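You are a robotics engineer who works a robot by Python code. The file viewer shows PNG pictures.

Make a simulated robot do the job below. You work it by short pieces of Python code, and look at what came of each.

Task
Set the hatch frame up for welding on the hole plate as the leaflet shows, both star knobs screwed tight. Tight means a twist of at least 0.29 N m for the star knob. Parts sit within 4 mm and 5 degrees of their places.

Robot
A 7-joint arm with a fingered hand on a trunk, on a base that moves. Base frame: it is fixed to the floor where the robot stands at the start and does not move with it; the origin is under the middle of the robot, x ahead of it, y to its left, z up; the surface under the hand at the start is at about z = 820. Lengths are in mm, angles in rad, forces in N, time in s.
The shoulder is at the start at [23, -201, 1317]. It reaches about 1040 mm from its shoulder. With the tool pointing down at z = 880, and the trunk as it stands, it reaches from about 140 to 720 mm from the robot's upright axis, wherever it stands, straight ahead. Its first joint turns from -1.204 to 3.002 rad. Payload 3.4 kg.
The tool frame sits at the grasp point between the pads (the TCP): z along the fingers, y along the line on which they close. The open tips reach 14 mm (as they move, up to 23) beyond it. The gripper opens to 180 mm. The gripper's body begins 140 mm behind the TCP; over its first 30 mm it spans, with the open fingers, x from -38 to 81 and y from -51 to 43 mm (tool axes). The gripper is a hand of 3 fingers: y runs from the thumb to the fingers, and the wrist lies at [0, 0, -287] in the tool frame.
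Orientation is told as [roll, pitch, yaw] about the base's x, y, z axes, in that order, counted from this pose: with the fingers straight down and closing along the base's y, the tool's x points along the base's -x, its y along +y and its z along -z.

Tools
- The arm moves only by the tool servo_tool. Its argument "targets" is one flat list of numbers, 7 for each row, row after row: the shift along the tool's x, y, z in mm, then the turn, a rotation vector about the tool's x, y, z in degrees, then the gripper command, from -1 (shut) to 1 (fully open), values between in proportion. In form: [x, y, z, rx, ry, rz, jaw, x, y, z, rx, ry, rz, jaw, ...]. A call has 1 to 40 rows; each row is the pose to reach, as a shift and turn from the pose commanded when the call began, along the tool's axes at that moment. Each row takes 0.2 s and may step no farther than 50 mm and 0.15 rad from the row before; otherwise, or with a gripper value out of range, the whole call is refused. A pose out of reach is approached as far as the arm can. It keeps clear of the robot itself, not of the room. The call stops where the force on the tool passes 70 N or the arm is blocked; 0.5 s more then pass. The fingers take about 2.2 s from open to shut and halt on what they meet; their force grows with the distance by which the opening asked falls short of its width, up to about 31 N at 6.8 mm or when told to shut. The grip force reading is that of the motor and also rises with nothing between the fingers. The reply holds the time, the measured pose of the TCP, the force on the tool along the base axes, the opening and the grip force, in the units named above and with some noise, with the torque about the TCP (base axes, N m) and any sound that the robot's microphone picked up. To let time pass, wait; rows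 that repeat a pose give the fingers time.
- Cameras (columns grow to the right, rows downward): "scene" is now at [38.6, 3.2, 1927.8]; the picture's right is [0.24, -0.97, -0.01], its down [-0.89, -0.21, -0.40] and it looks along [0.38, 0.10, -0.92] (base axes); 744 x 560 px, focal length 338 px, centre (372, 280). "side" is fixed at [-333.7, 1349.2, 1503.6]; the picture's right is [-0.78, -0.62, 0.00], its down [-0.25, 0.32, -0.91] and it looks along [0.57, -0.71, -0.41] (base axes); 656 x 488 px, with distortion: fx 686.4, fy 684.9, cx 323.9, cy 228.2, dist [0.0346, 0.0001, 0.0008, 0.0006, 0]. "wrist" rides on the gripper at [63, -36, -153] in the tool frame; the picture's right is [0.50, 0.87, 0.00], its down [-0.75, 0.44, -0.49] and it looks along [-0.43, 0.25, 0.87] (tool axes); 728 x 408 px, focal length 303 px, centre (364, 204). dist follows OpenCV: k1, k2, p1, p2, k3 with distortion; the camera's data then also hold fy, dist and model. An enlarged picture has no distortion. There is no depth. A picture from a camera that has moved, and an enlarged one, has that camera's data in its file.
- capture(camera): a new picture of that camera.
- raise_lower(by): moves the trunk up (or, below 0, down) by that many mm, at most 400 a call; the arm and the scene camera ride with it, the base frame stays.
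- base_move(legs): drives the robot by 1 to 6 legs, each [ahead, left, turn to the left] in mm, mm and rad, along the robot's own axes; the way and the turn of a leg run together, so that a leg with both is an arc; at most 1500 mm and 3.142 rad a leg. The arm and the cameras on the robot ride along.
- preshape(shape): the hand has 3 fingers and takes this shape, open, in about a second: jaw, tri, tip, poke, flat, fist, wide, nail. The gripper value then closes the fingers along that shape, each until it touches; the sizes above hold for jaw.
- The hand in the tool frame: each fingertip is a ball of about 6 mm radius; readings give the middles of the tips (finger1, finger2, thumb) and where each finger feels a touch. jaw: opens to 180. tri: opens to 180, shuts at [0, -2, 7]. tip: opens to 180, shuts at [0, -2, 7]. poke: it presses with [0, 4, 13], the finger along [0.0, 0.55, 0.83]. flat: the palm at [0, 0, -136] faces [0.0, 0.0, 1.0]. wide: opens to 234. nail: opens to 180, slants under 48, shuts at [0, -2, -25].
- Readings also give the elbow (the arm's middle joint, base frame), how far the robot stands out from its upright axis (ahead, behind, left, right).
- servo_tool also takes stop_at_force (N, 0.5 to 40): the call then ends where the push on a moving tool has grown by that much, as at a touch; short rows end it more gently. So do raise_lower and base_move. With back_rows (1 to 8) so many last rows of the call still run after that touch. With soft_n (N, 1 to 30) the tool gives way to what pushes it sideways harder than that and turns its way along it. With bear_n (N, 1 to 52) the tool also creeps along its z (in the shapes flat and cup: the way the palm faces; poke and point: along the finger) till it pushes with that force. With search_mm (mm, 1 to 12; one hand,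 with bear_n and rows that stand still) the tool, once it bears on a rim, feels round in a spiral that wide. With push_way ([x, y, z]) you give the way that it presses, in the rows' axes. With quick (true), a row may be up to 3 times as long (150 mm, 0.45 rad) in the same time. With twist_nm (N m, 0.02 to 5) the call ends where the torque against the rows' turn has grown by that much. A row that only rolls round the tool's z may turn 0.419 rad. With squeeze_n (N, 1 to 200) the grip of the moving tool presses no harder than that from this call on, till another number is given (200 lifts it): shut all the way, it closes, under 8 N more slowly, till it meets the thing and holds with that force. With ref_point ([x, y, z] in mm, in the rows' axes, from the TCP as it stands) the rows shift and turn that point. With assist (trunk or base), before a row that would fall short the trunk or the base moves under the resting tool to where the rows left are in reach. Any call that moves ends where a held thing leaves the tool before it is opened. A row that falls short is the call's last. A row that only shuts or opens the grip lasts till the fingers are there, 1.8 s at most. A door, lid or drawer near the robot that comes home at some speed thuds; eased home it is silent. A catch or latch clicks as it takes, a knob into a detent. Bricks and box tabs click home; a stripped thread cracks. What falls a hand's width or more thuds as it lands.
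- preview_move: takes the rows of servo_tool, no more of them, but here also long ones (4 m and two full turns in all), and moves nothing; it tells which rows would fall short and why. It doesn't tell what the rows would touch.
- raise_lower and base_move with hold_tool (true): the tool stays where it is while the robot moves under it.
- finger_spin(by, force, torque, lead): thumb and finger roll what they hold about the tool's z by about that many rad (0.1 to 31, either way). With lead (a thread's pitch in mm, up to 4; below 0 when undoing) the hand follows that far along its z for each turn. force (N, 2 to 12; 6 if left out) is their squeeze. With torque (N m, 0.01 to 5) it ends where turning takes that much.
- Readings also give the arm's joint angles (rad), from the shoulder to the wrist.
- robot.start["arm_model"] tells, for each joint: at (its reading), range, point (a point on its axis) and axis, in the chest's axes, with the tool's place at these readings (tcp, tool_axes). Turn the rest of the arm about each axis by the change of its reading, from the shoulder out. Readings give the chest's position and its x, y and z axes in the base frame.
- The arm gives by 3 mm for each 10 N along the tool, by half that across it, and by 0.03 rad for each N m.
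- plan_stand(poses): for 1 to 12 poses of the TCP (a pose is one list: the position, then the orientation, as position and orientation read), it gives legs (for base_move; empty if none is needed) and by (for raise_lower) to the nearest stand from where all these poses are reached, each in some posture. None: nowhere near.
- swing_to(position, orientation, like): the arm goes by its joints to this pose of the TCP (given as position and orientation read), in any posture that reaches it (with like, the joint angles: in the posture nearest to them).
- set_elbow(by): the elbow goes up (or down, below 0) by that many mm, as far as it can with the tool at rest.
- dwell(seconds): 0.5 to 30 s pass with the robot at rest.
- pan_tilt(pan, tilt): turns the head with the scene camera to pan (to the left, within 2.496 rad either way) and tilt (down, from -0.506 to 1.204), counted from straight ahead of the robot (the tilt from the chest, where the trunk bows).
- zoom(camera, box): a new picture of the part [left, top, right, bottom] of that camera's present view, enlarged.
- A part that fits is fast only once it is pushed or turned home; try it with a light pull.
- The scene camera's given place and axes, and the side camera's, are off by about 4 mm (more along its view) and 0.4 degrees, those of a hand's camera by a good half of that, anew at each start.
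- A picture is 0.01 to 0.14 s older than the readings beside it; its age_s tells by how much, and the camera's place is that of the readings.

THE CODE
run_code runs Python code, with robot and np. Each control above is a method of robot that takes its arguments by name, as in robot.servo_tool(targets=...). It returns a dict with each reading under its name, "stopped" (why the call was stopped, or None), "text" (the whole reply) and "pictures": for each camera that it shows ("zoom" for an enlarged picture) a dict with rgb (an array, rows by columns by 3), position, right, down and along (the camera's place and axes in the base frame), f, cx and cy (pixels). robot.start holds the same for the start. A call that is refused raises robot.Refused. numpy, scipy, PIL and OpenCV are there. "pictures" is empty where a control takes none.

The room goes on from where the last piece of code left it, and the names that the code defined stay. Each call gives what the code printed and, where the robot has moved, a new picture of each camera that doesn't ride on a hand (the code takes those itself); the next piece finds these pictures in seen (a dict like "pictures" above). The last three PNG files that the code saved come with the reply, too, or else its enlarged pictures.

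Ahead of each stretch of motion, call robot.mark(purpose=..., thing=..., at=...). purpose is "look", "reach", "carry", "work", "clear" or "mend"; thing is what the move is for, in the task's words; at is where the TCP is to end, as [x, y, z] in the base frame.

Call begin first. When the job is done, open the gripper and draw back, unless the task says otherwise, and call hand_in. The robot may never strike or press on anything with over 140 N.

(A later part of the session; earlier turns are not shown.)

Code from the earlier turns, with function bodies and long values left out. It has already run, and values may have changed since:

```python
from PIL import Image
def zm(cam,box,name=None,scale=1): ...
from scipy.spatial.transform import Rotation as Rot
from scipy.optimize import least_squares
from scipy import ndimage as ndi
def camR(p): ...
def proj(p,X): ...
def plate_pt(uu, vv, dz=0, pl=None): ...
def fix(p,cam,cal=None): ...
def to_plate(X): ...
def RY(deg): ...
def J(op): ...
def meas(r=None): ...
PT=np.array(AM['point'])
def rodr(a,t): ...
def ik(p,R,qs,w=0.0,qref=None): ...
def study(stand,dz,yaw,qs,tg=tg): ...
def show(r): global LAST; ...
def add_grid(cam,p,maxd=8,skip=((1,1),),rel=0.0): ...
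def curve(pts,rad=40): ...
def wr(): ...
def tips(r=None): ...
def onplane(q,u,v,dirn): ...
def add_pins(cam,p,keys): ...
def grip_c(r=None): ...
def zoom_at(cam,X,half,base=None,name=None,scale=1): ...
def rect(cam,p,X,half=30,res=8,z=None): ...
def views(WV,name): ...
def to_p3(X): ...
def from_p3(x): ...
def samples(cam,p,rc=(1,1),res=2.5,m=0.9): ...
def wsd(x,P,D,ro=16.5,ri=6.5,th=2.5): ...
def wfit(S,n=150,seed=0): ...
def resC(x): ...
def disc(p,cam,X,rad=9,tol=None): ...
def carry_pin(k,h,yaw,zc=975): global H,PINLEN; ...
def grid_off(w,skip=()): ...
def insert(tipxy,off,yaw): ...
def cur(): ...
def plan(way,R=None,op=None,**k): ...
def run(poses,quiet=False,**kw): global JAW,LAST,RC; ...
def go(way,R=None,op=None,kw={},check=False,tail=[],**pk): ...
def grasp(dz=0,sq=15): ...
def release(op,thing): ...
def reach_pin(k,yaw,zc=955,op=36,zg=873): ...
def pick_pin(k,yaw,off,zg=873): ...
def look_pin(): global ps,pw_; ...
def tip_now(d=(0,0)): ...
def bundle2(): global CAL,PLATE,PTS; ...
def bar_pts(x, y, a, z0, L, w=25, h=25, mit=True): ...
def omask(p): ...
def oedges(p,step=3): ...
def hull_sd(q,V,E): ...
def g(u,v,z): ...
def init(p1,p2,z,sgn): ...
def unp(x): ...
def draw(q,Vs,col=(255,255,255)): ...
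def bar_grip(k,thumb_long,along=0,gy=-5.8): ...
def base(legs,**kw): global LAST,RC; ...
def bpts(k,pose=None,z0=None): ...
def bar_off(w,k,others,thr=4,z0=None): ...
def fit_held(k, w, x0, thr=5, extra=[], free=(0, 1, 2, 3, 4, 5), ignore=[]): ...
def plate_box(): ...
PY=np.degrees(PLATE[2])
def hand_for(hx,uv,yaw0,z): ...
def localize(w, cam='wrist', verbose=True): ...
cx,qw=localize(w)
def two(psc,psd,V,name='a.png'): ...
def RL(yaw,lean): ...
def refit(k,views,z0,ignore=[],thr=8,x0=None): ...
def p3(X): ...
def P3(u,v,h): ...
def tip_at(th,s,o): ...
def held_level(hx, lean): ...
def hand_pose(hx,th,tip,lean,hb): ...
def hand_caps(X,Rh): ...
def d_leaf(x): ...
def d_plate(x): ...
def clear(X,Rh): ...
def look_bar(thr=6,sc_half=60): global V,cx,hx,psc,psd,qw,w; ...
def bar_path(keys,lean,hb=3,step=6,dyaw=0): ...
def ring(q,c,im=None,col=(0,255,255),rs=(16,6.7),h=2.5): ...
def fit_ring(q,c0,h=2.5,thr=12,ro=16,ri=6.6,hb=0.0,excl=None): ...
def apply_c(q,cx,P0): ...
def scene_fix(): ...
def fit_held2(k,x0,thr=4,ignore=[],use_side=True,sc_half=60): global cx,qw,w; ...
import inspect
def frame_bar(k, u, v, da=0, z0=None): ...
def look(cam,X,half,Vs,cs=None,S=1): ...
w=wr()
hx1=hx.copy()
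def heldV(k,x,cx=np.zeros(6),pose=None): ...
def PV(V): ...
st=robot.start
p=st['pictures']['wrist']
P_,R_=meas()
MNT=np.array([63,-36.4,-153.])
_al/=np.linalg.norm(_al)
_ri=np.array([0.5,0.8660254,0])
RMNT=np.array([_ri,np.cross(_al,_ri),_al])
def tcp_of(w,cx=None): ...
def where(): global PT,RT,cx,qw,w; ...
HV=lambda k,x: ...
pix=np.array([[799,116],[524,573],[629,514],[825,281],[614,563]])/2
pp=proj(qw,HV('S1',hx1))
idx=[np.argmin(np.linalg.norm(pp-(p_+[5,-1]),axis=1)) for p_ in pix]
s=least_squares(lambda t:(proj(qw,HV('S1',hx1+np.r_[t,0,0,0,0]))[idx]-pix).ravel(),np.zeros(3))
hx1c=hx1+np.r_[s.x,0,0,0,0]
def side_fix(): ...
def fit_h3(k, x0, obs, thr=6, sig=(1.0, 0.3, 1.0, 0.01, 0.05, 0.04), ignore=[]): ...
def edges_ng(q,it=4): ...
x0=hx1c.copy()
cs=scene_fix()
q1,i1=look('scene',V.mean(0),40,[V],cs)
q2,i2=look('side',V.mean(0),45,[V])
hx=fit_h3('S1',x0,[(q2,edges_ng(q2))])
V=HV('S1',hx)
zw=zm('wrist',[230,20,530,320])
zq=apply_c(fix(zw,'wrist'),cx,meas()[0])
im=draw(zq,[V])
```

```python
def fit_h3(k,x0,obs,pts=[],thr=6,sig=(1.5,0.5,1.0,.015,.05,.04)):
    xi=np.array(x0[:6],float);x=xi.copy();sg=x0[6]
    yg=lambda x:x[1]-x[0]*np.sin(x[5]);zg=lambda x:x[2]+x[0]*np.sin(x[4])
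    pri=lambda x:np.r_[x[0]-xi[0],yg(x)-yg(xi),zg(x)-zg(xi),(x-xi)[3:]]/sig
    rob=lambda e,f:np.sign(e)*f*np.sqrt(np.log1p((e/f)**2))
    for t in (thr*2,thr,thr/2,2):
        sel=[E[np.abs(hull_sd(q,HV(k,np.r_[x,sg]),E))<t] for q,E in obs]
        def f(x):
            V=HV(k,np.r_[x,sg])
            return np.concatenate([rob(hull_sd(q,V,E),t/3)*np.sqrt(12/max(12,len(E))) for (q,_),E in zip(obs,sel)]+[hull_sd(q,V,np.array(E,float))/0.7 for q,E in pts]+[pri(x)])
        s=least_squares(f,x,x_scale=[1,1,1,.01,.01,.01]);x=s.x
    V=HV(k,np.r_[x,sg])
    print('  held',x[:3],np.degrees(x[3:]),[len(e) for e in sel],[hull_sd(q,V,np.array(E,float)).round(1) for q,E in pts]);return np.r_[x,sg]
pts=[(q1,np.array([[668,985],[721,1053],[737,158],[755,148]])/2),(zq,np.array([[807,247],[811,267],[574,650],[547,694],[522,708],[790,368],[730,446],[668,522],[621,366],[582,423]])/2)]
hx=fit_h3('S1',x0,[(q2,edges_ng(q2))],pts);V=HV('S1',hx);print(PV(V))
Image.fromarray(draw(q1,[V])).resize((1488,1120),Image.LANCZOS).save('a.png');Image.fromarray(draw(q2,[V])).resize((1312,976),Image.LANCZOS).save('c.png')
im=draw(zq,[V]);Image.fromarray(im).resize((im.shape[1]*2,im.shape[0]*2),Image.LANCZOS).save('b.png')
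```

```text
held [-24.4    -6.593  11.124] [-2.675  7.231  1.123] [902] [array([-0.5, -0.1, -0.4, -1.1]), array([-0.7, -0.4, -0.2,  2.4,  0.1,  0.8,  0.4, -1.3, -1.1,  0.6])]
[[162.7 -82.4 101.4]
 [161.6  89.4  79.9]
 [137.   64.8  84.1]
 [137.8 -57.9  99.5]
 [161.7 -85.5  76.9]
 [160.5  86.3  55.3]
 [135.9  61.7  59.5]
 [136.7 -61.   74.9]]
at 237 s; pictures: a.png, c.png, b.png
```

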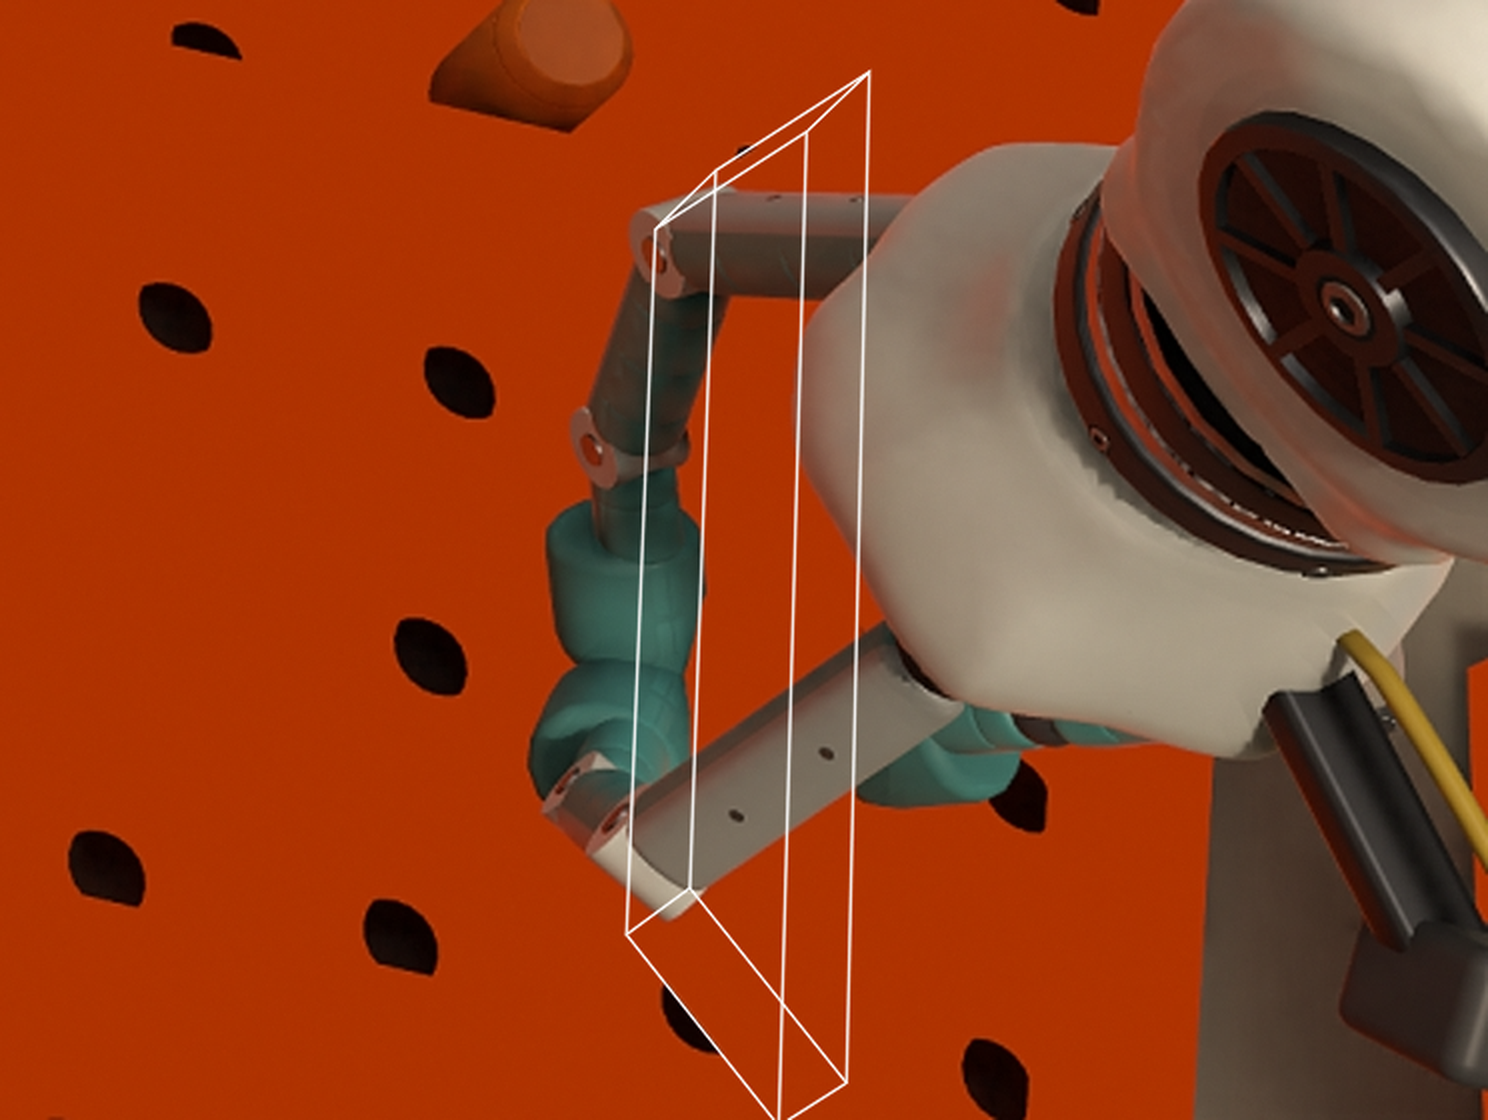

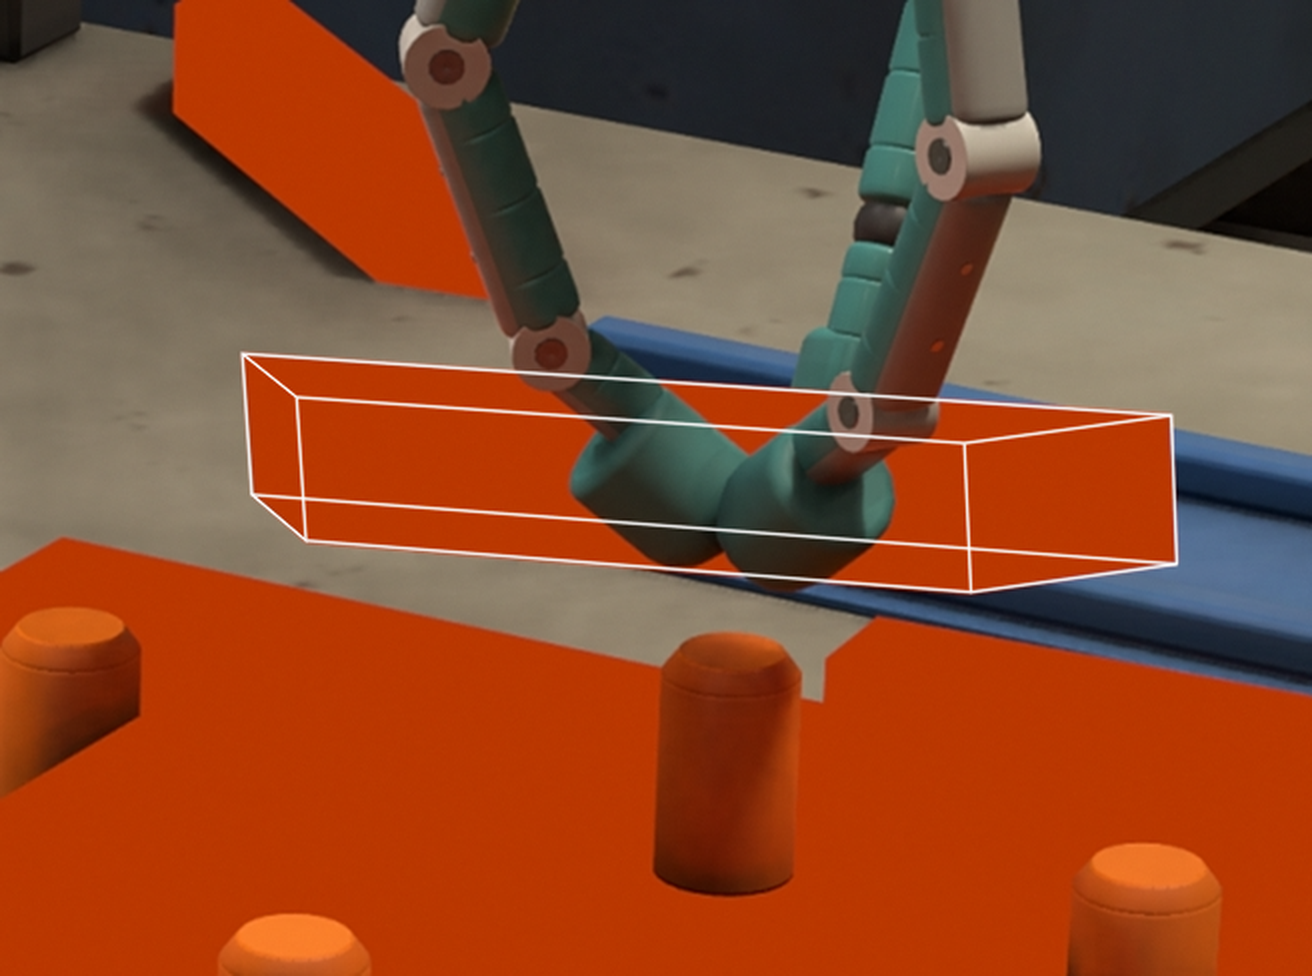

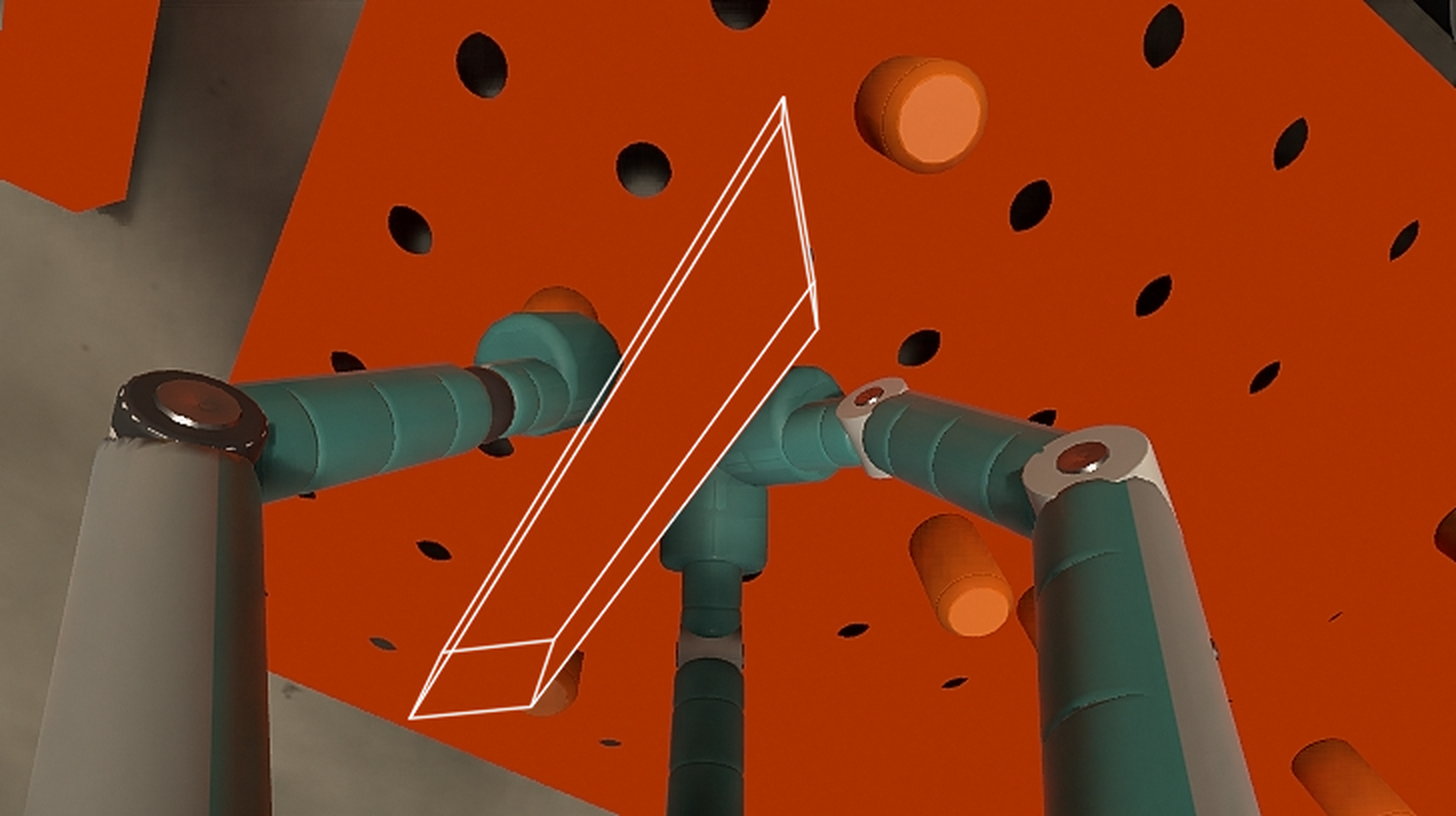

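```python
def hand6(hx,u,v,h,yaw0,pitch=0,roll=0):
    Rb=RY(yaw0)@Rot.from_euler('y',pitch,degrees=True).as_matrix()@Rot.from_euler('x',roll,degrees=True).as_matrix()
    Rt=Rb@Rot.from_rotvec(hx[3:6]).as_matrix().T
    return plate_pt(u,v,h)-Rt@hx[:3],Rt
def rel(Ttrue,Rtrue):
    # true target -> target in terms of the readings that run() starts from
    P0,Rm=cur();return P0+(Ttrue-PT),Rtrue@RT.T@Rm
hxp=hx.copy();hxp[4]+=np.radians(0.8)
T,R=rel(*hand6(hxp,150.0,0.0,12.5+34,PY,3.0));P0,_=cur();print(T-P0)
r=go([[T[0],T[1],T[2]+18],T],R,kw=dict(stop_at_force=5),vmax=5,acc=2,rad=10,turn=(0,0.6))
where();V=HV('S1',hxp);print(PV(V),r['fingertips'])
cs=scene_fix();q1,i1=look('scene',V.mean(0),40,[V],cs);q2,i2=look('side',V.mean(0),45,[V])
def wz(box,Vs,name='b.png'):
    zq=apply_c(fix(zm('wrist',box),'wrist'),cx,meas()[0]);im=draw(zq,Vs);Image.fromarray(im).resize((im.shape[1]*2,im.shape[0]*2),Image.LANCZOS).save(name);return zq
def sv(im,name,s=2): Image.fromarray(im).resize((im.shape[1]*s,im.shape[0]*s),Image.LANCZOS).save(name)
sv(i1,'a.png');sv(i2,'c.png');zq=wz([230,20,530,320],[V,frame_bar('near',0,-75.6),frame_bar('far',-0.3,75.6)])
```

```text
[ -2.707  -0.561 -34.859]
t 240.0 pos [495.9  45.  914. ] ori [-2.52 -4.93  7.51] F [-0.6, -0.1, -2.1] T [0.04, 0.07, 0.0] op 28.3 gf 31.1 stop None
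  localize 13 [-1.193  0.295 -0.191] [-0.015  0.039 -0.006] res px 0.11
  true tcp [495.7  44.6 914.6] [143.1 -25.3] yaw 7.3
[[162.3 -85.6  62.9]
 [161.7  87.3  53.8]
 [137.   62.5  55.2]
 [137.4 -61.   61.7]
 [162.2 -87.   38.1]
 [161.7  86.   29. ]
 [136.9  61.2  30.4]
 [137.3 -62.3  36.9]] [[3.0, 10.7, 3.3], [-4.2, 10.5, 3.2], [-0.4, -20.8, 6.0]]
at 240 s; pictures: scene, side, a.png, c.png, b.png
```

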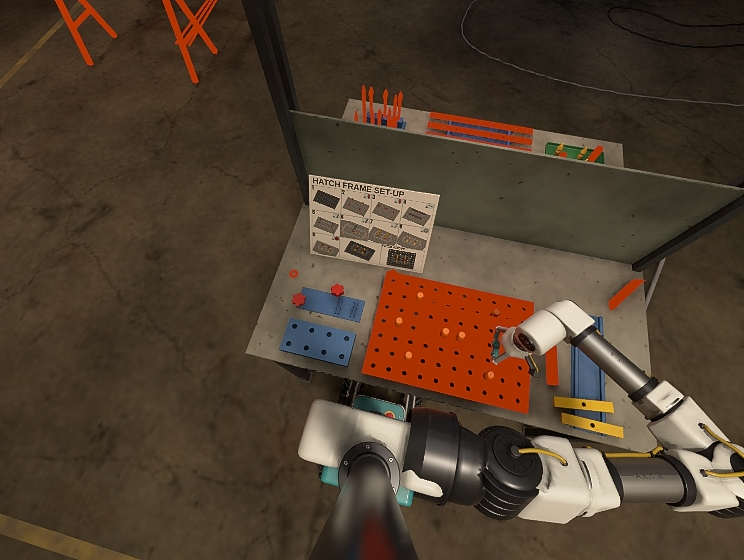

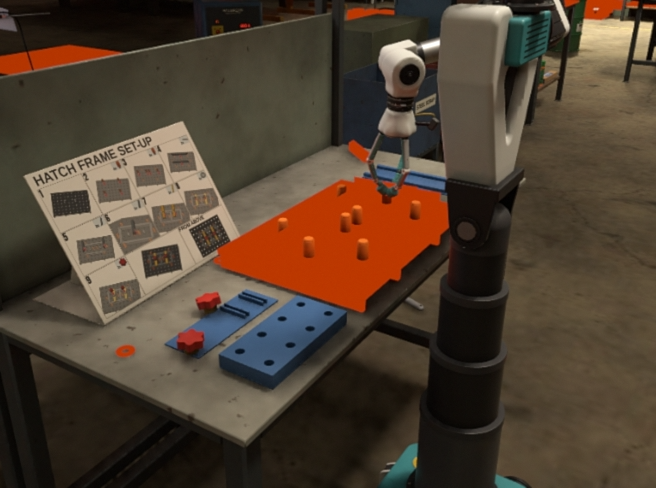

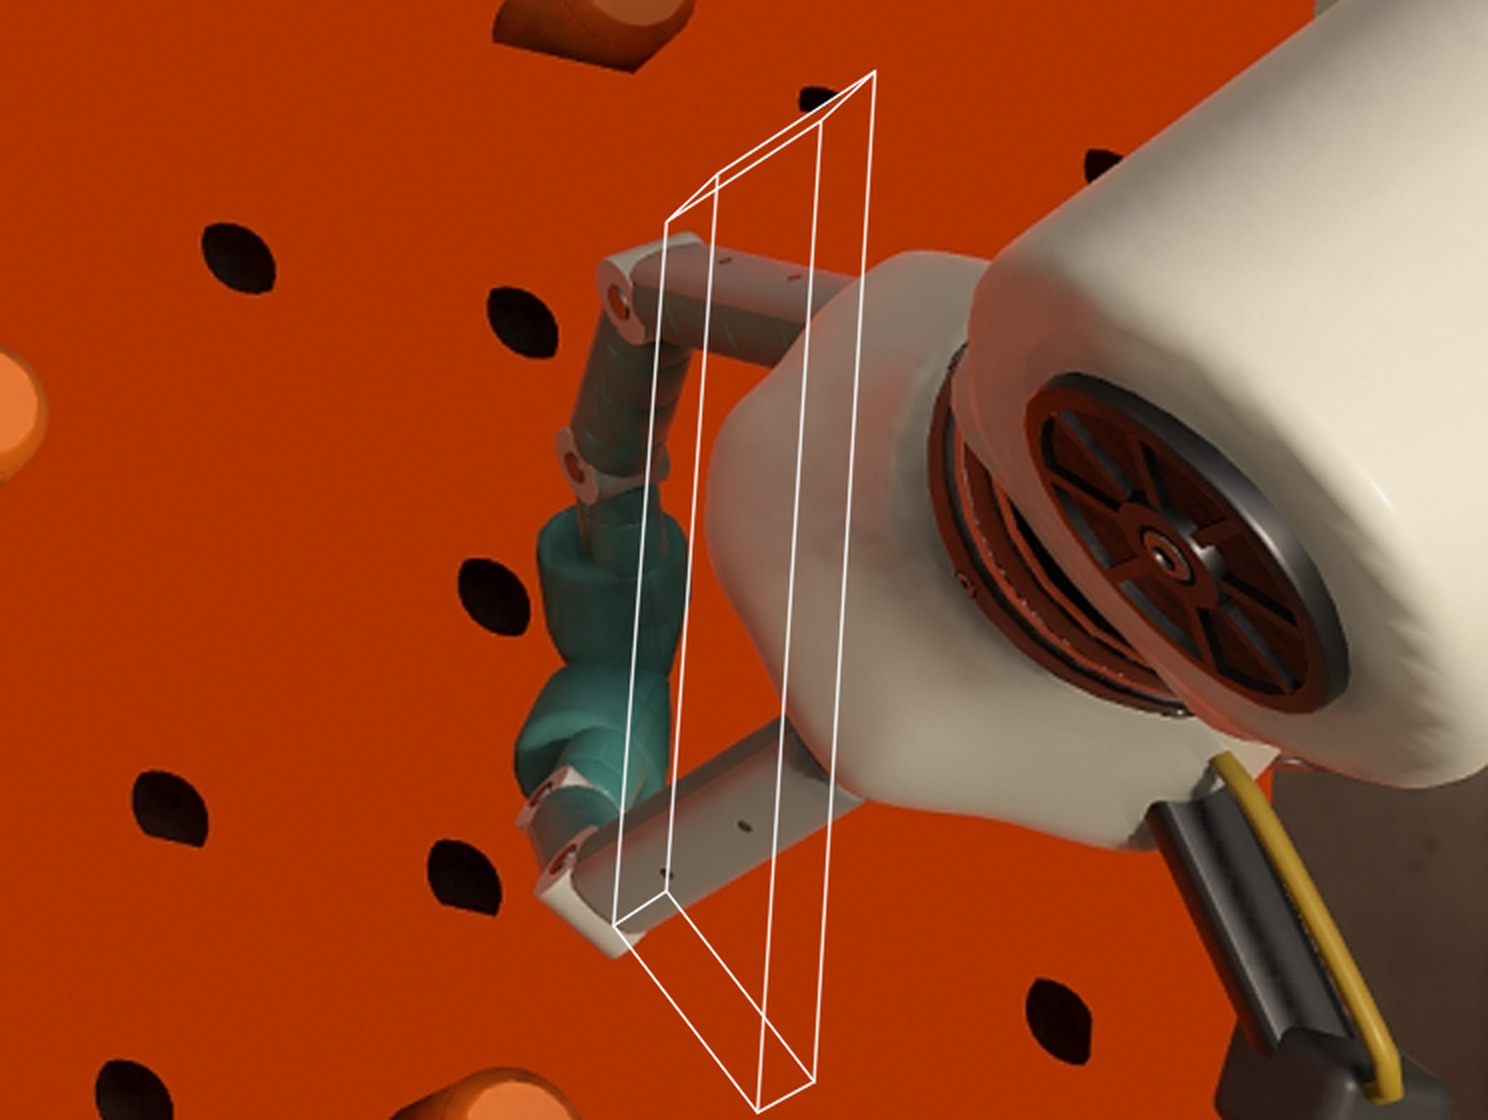

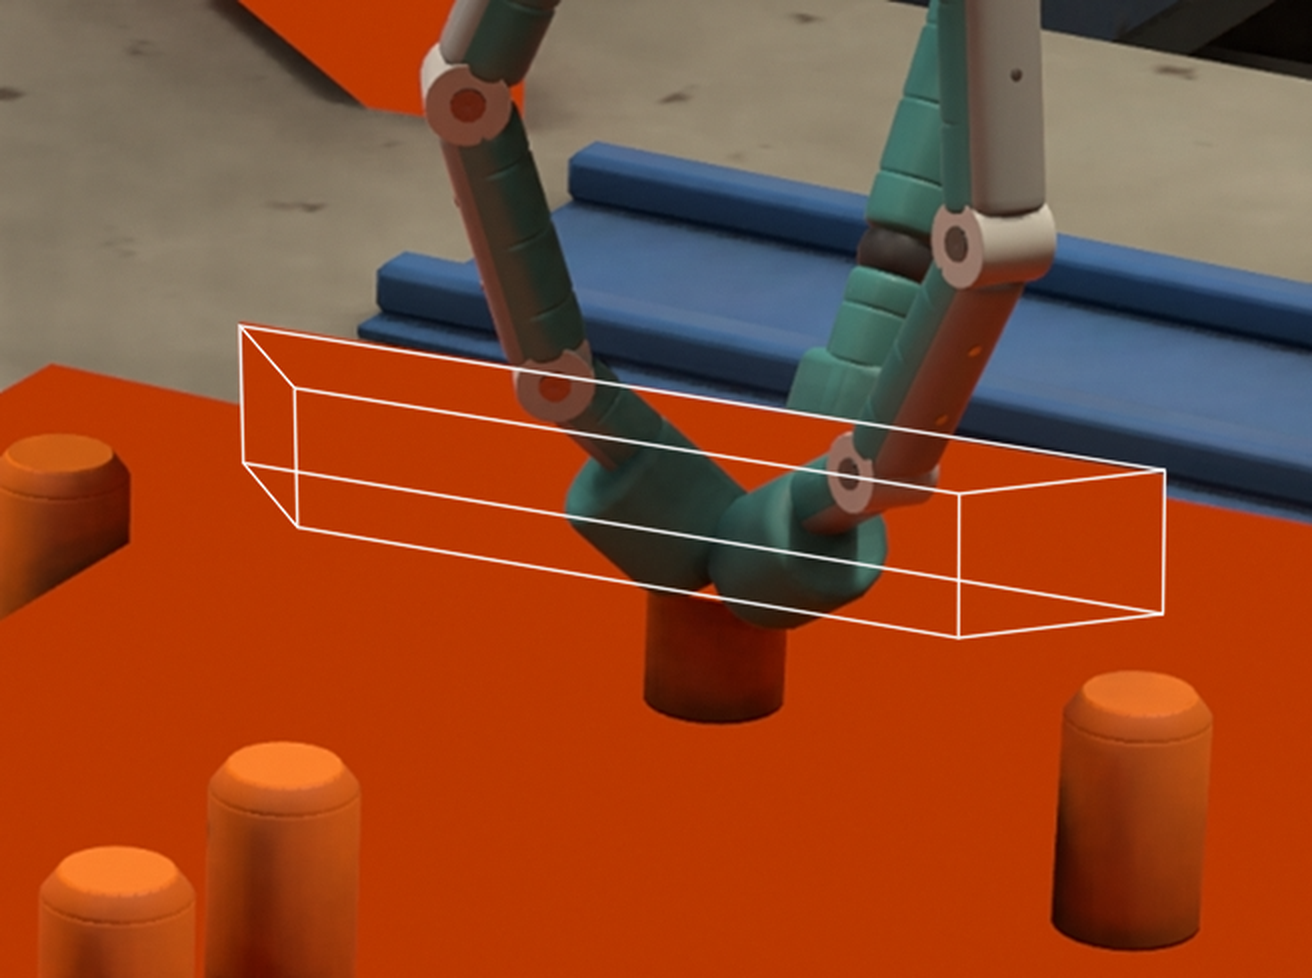

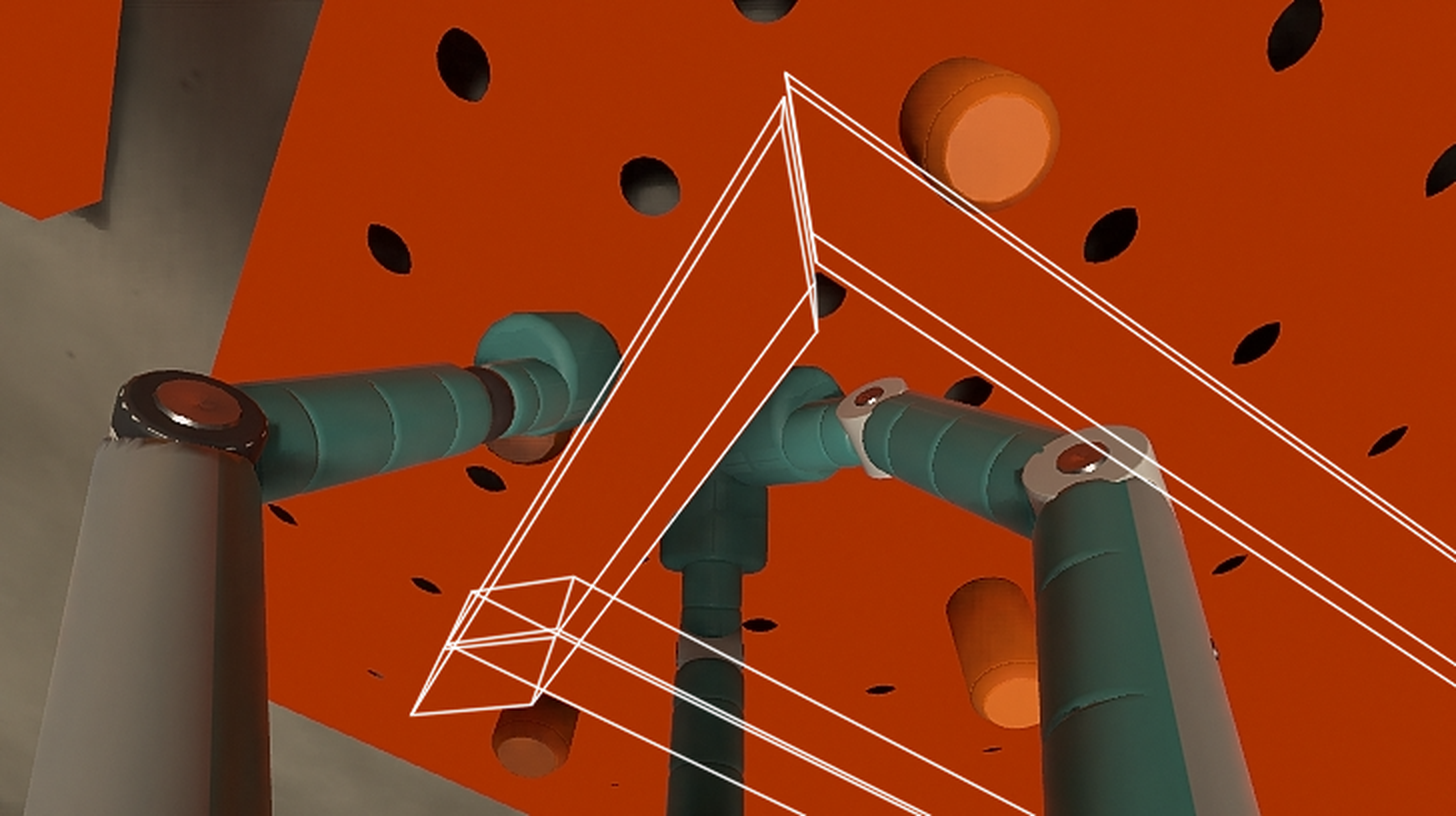

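```python
T,R=rel(*hand6(hxp,150.2,0.0,12.5-3.5,PY,3.0));P0,_=cur();print(T-P0)
r=go([[T[0],T[1],P0[2]-3],T],R,kw=dict(stop_at_force=7),vmax=3.5,acc=2,rad=2,turn=(0,0.2))
where();V=HV('S1',hxp);print(PV(V),r['fingertips'])
Vs=[frame_bar('right',150.2,0),frame_bar('near',0,-75.6),frame_bar('far',-0.3,75.6)]
cs=scene_fix();q1,i1=look('scene',V.mean(0),40,Vs,cs);q2,i2=look('side',V.mean(0),45,Vs[:1])
sv(i1,'a.png');sv(i2,'c.png');zq=wz([230,20,530,320],Vs)
```

```text
[ -0.071  -0.549 -37.018]
t 242.7 pos [494.8  44.2 880.4] ori [-2.98 -4.98  6.99] F [-0.1, -0.5, 3.6] T [0.03, -0.02, 0.0] op 28.3 gf 30.8 stop None
  localize 8 [0.269 1.673 0.657] [-0.029 -0.011  0.008] res px 0.09
  true tcp [495.   44.2 880.1] [143.5 -25.9] yaw 6.8
[[162.  -86.5  28.5]
 [163.   86.5  19.5]
 [138.1  61.9  20.6]
 [137.3 -61.6  27.1]
 [162.1 -87.8   3.7]
 [163.1  85.2  -5.3]
 [138.2  60.6  -4.1]
 [137.4 -62.9   2.3]] [[3.0, 10.7, 3.3], [-4.2, 10.5, 3.2], [-0.4, -20.8, 6.0]]
at 243 s; pictures: scene, side, a.png, c.png, b.png
```

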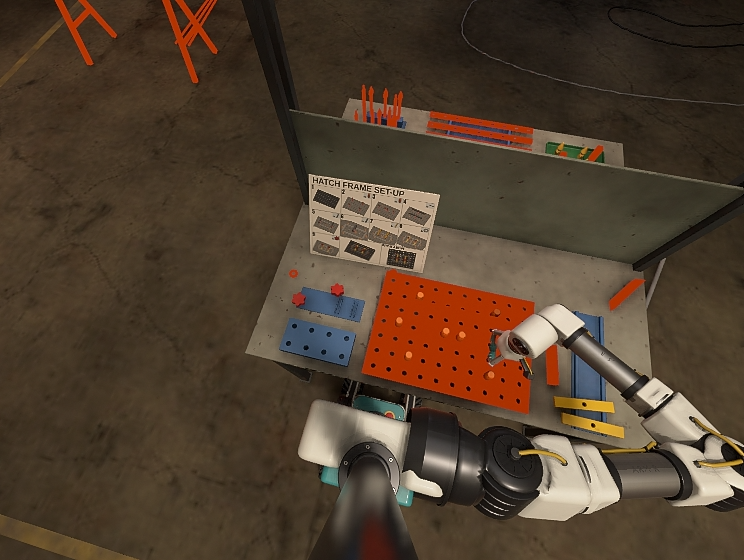

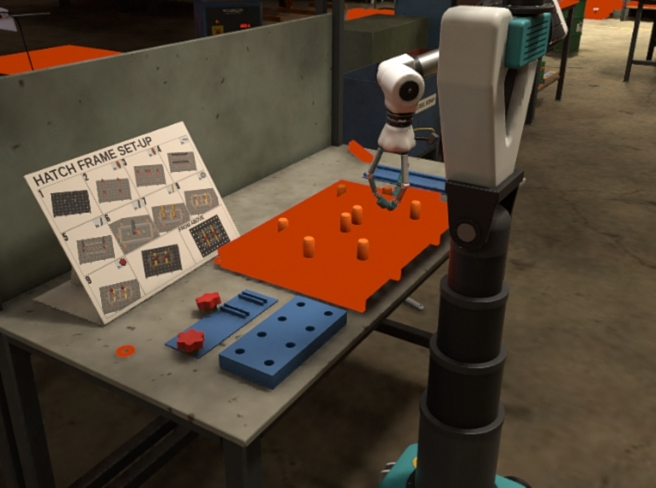

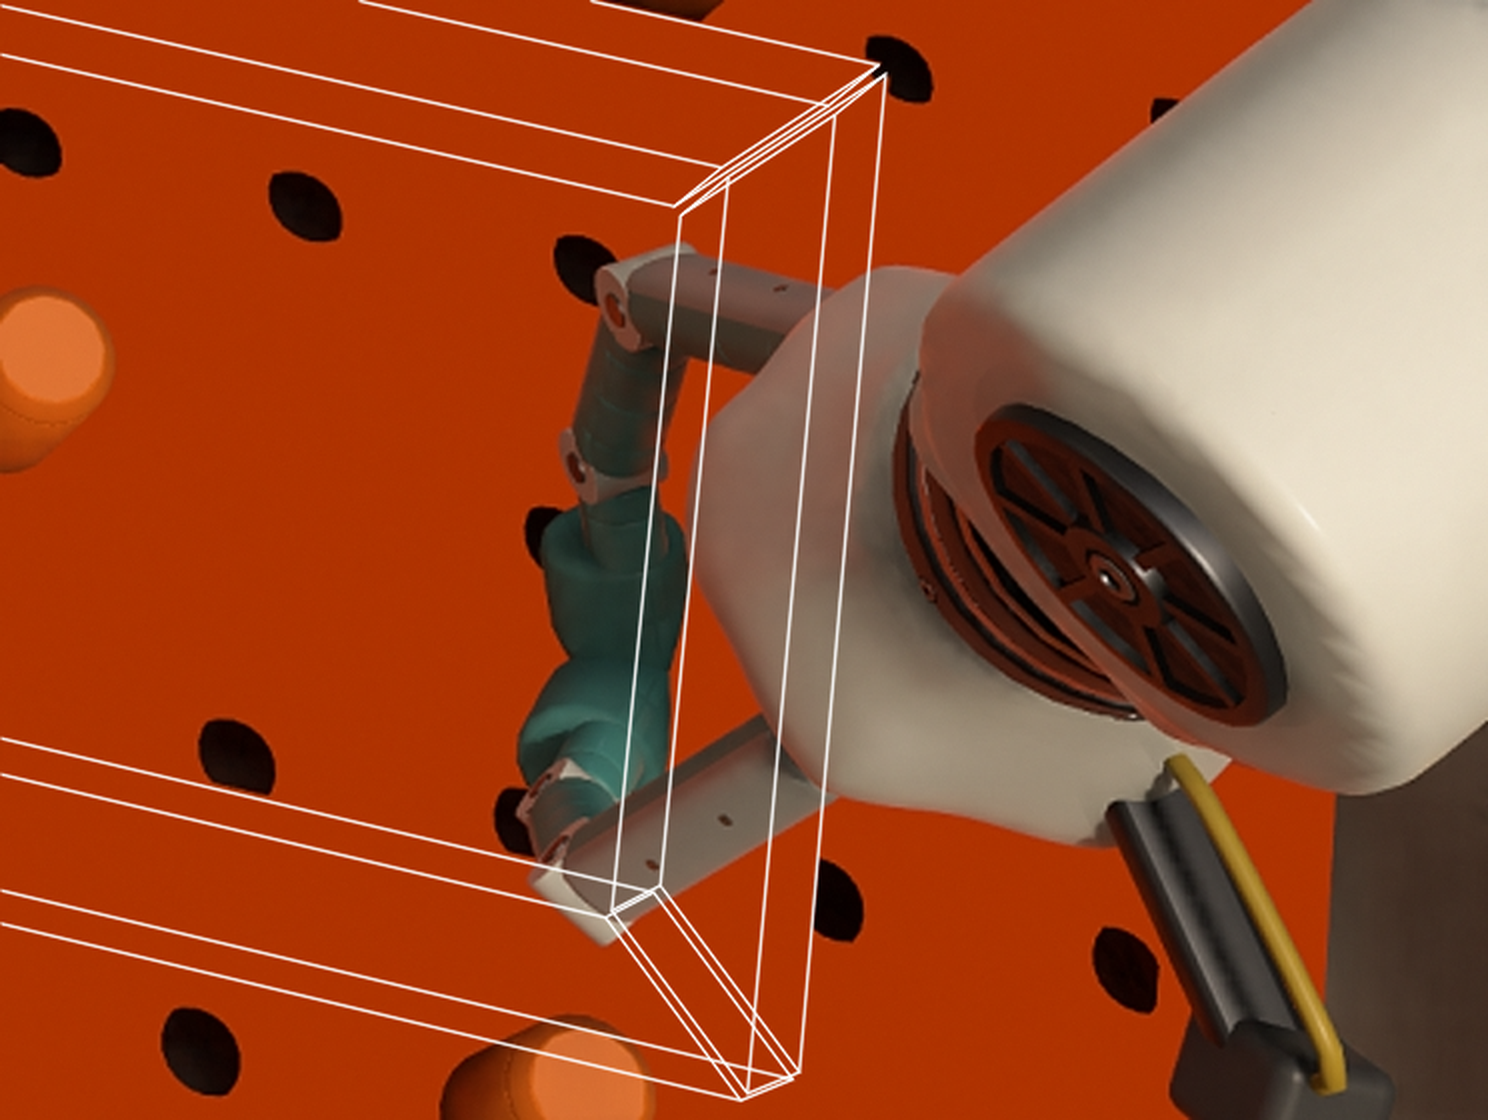

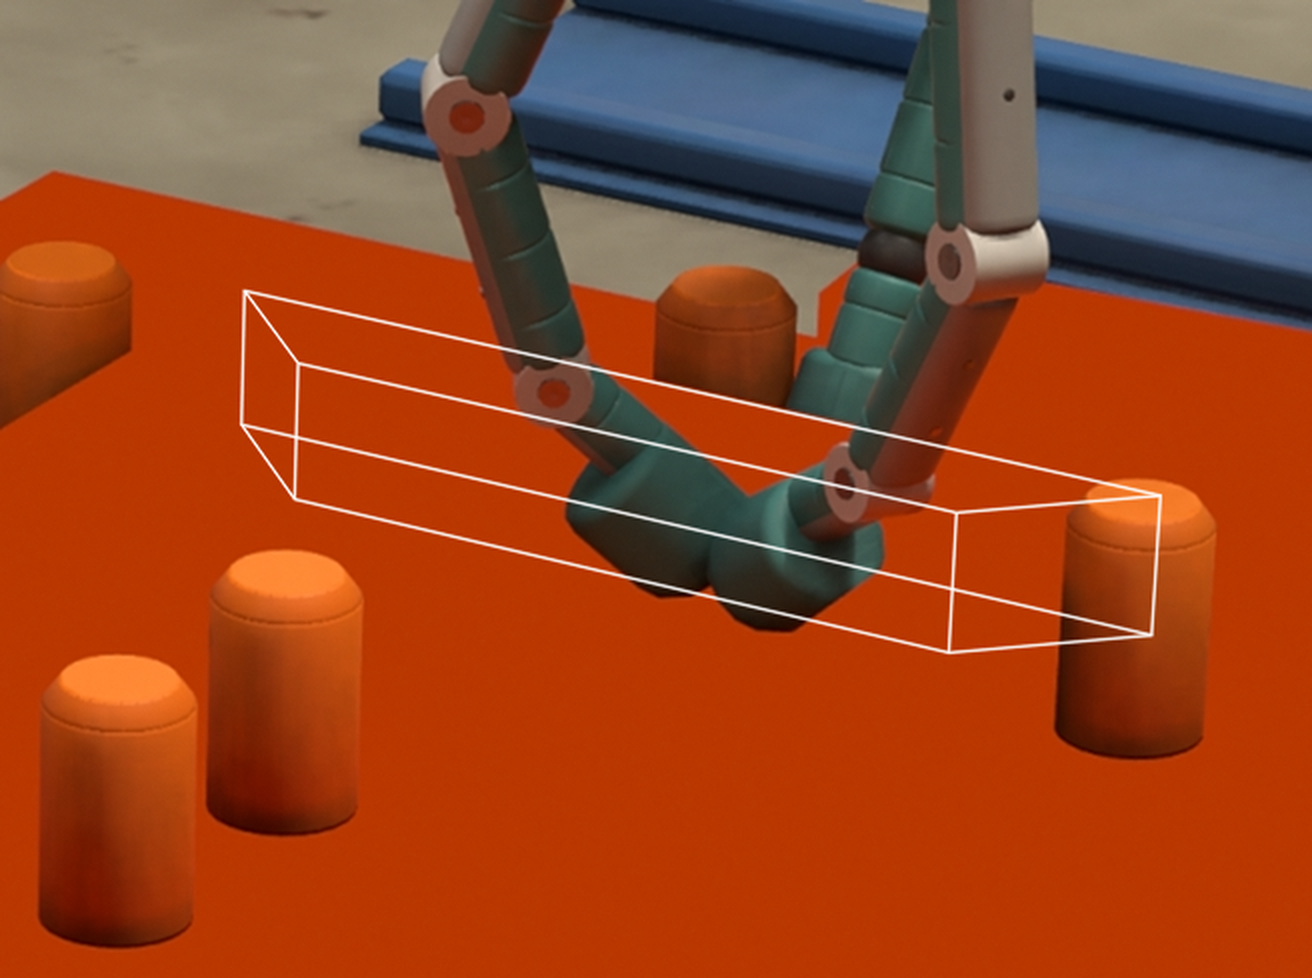

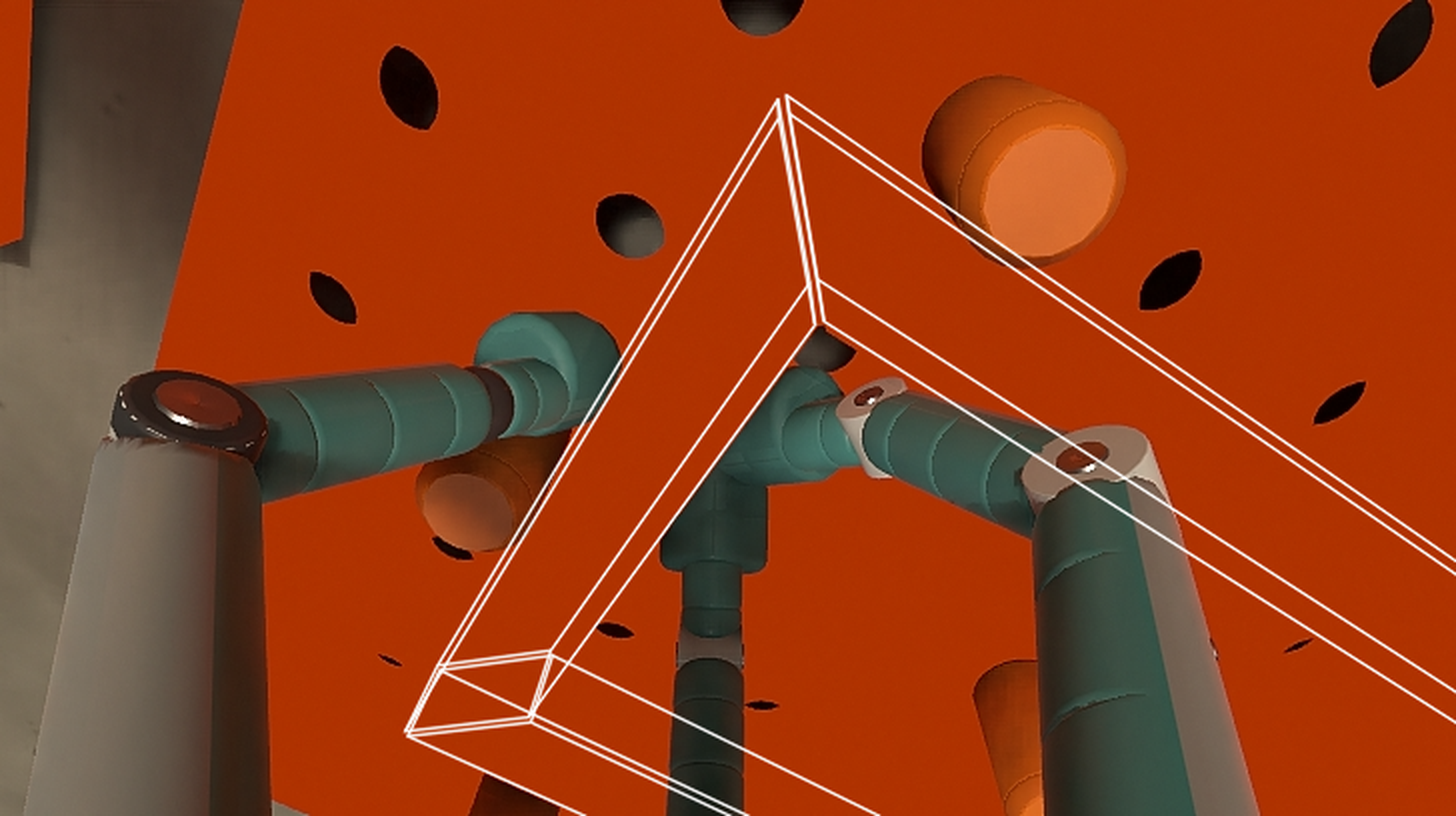

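```python
def let_go_tilt(tilt,op1,thing,lift=(2,6,13,24),ops=(40,42,46,52),shift=np.zeros(3)):
    P0,Rm=cur();g=np.array([0,-5,5.]);Gp=P0+Rm@g
    robot.mark(purpose='clear',thing=thing,at=[float(P0[0]),float(P0[1]),float(P0[2]+80)])
    poses=[]
    for f,op in ((0.5,8),(1.0,22)):
        R=Rm@Rot.from_euler('y',tilt*f,degrees=True).as_matrix();poses.append((Gp-R@g,R,J(op)))
    poses.append((poses[-1][0],R,J(op1)))
    r=run(poses);print(r['fingertips'],r.get('touch'));return r
r=let_go_tilt(10,39,'short bar')
where();zq=wz([230,20,530,320],Vs)
```

```text
t 245.1 pos [496.2  44.2 877.4] ori [-3.04  5.04  6.42] F [-0.8, 0.9, 2.1] T [0.05, 0.03, 0.0] op 38.6 gf 0.2 stop None
[[21.5, 13.4, 6.8], [-20.2, 12.8, 6.9], [-0.2, -25.6, 6.9]] [None, [-20.7, 10.4, 12.9], None]
  localize 14 [-0.445  0.731  0.58 ] [-0.027 -0.056  0.031] res px 0.12
  true tcp [496.5  44.1 878.3] [143.7 -24.5] yaw 6.69
at 245 s; pictures: scene, side, b.png
```

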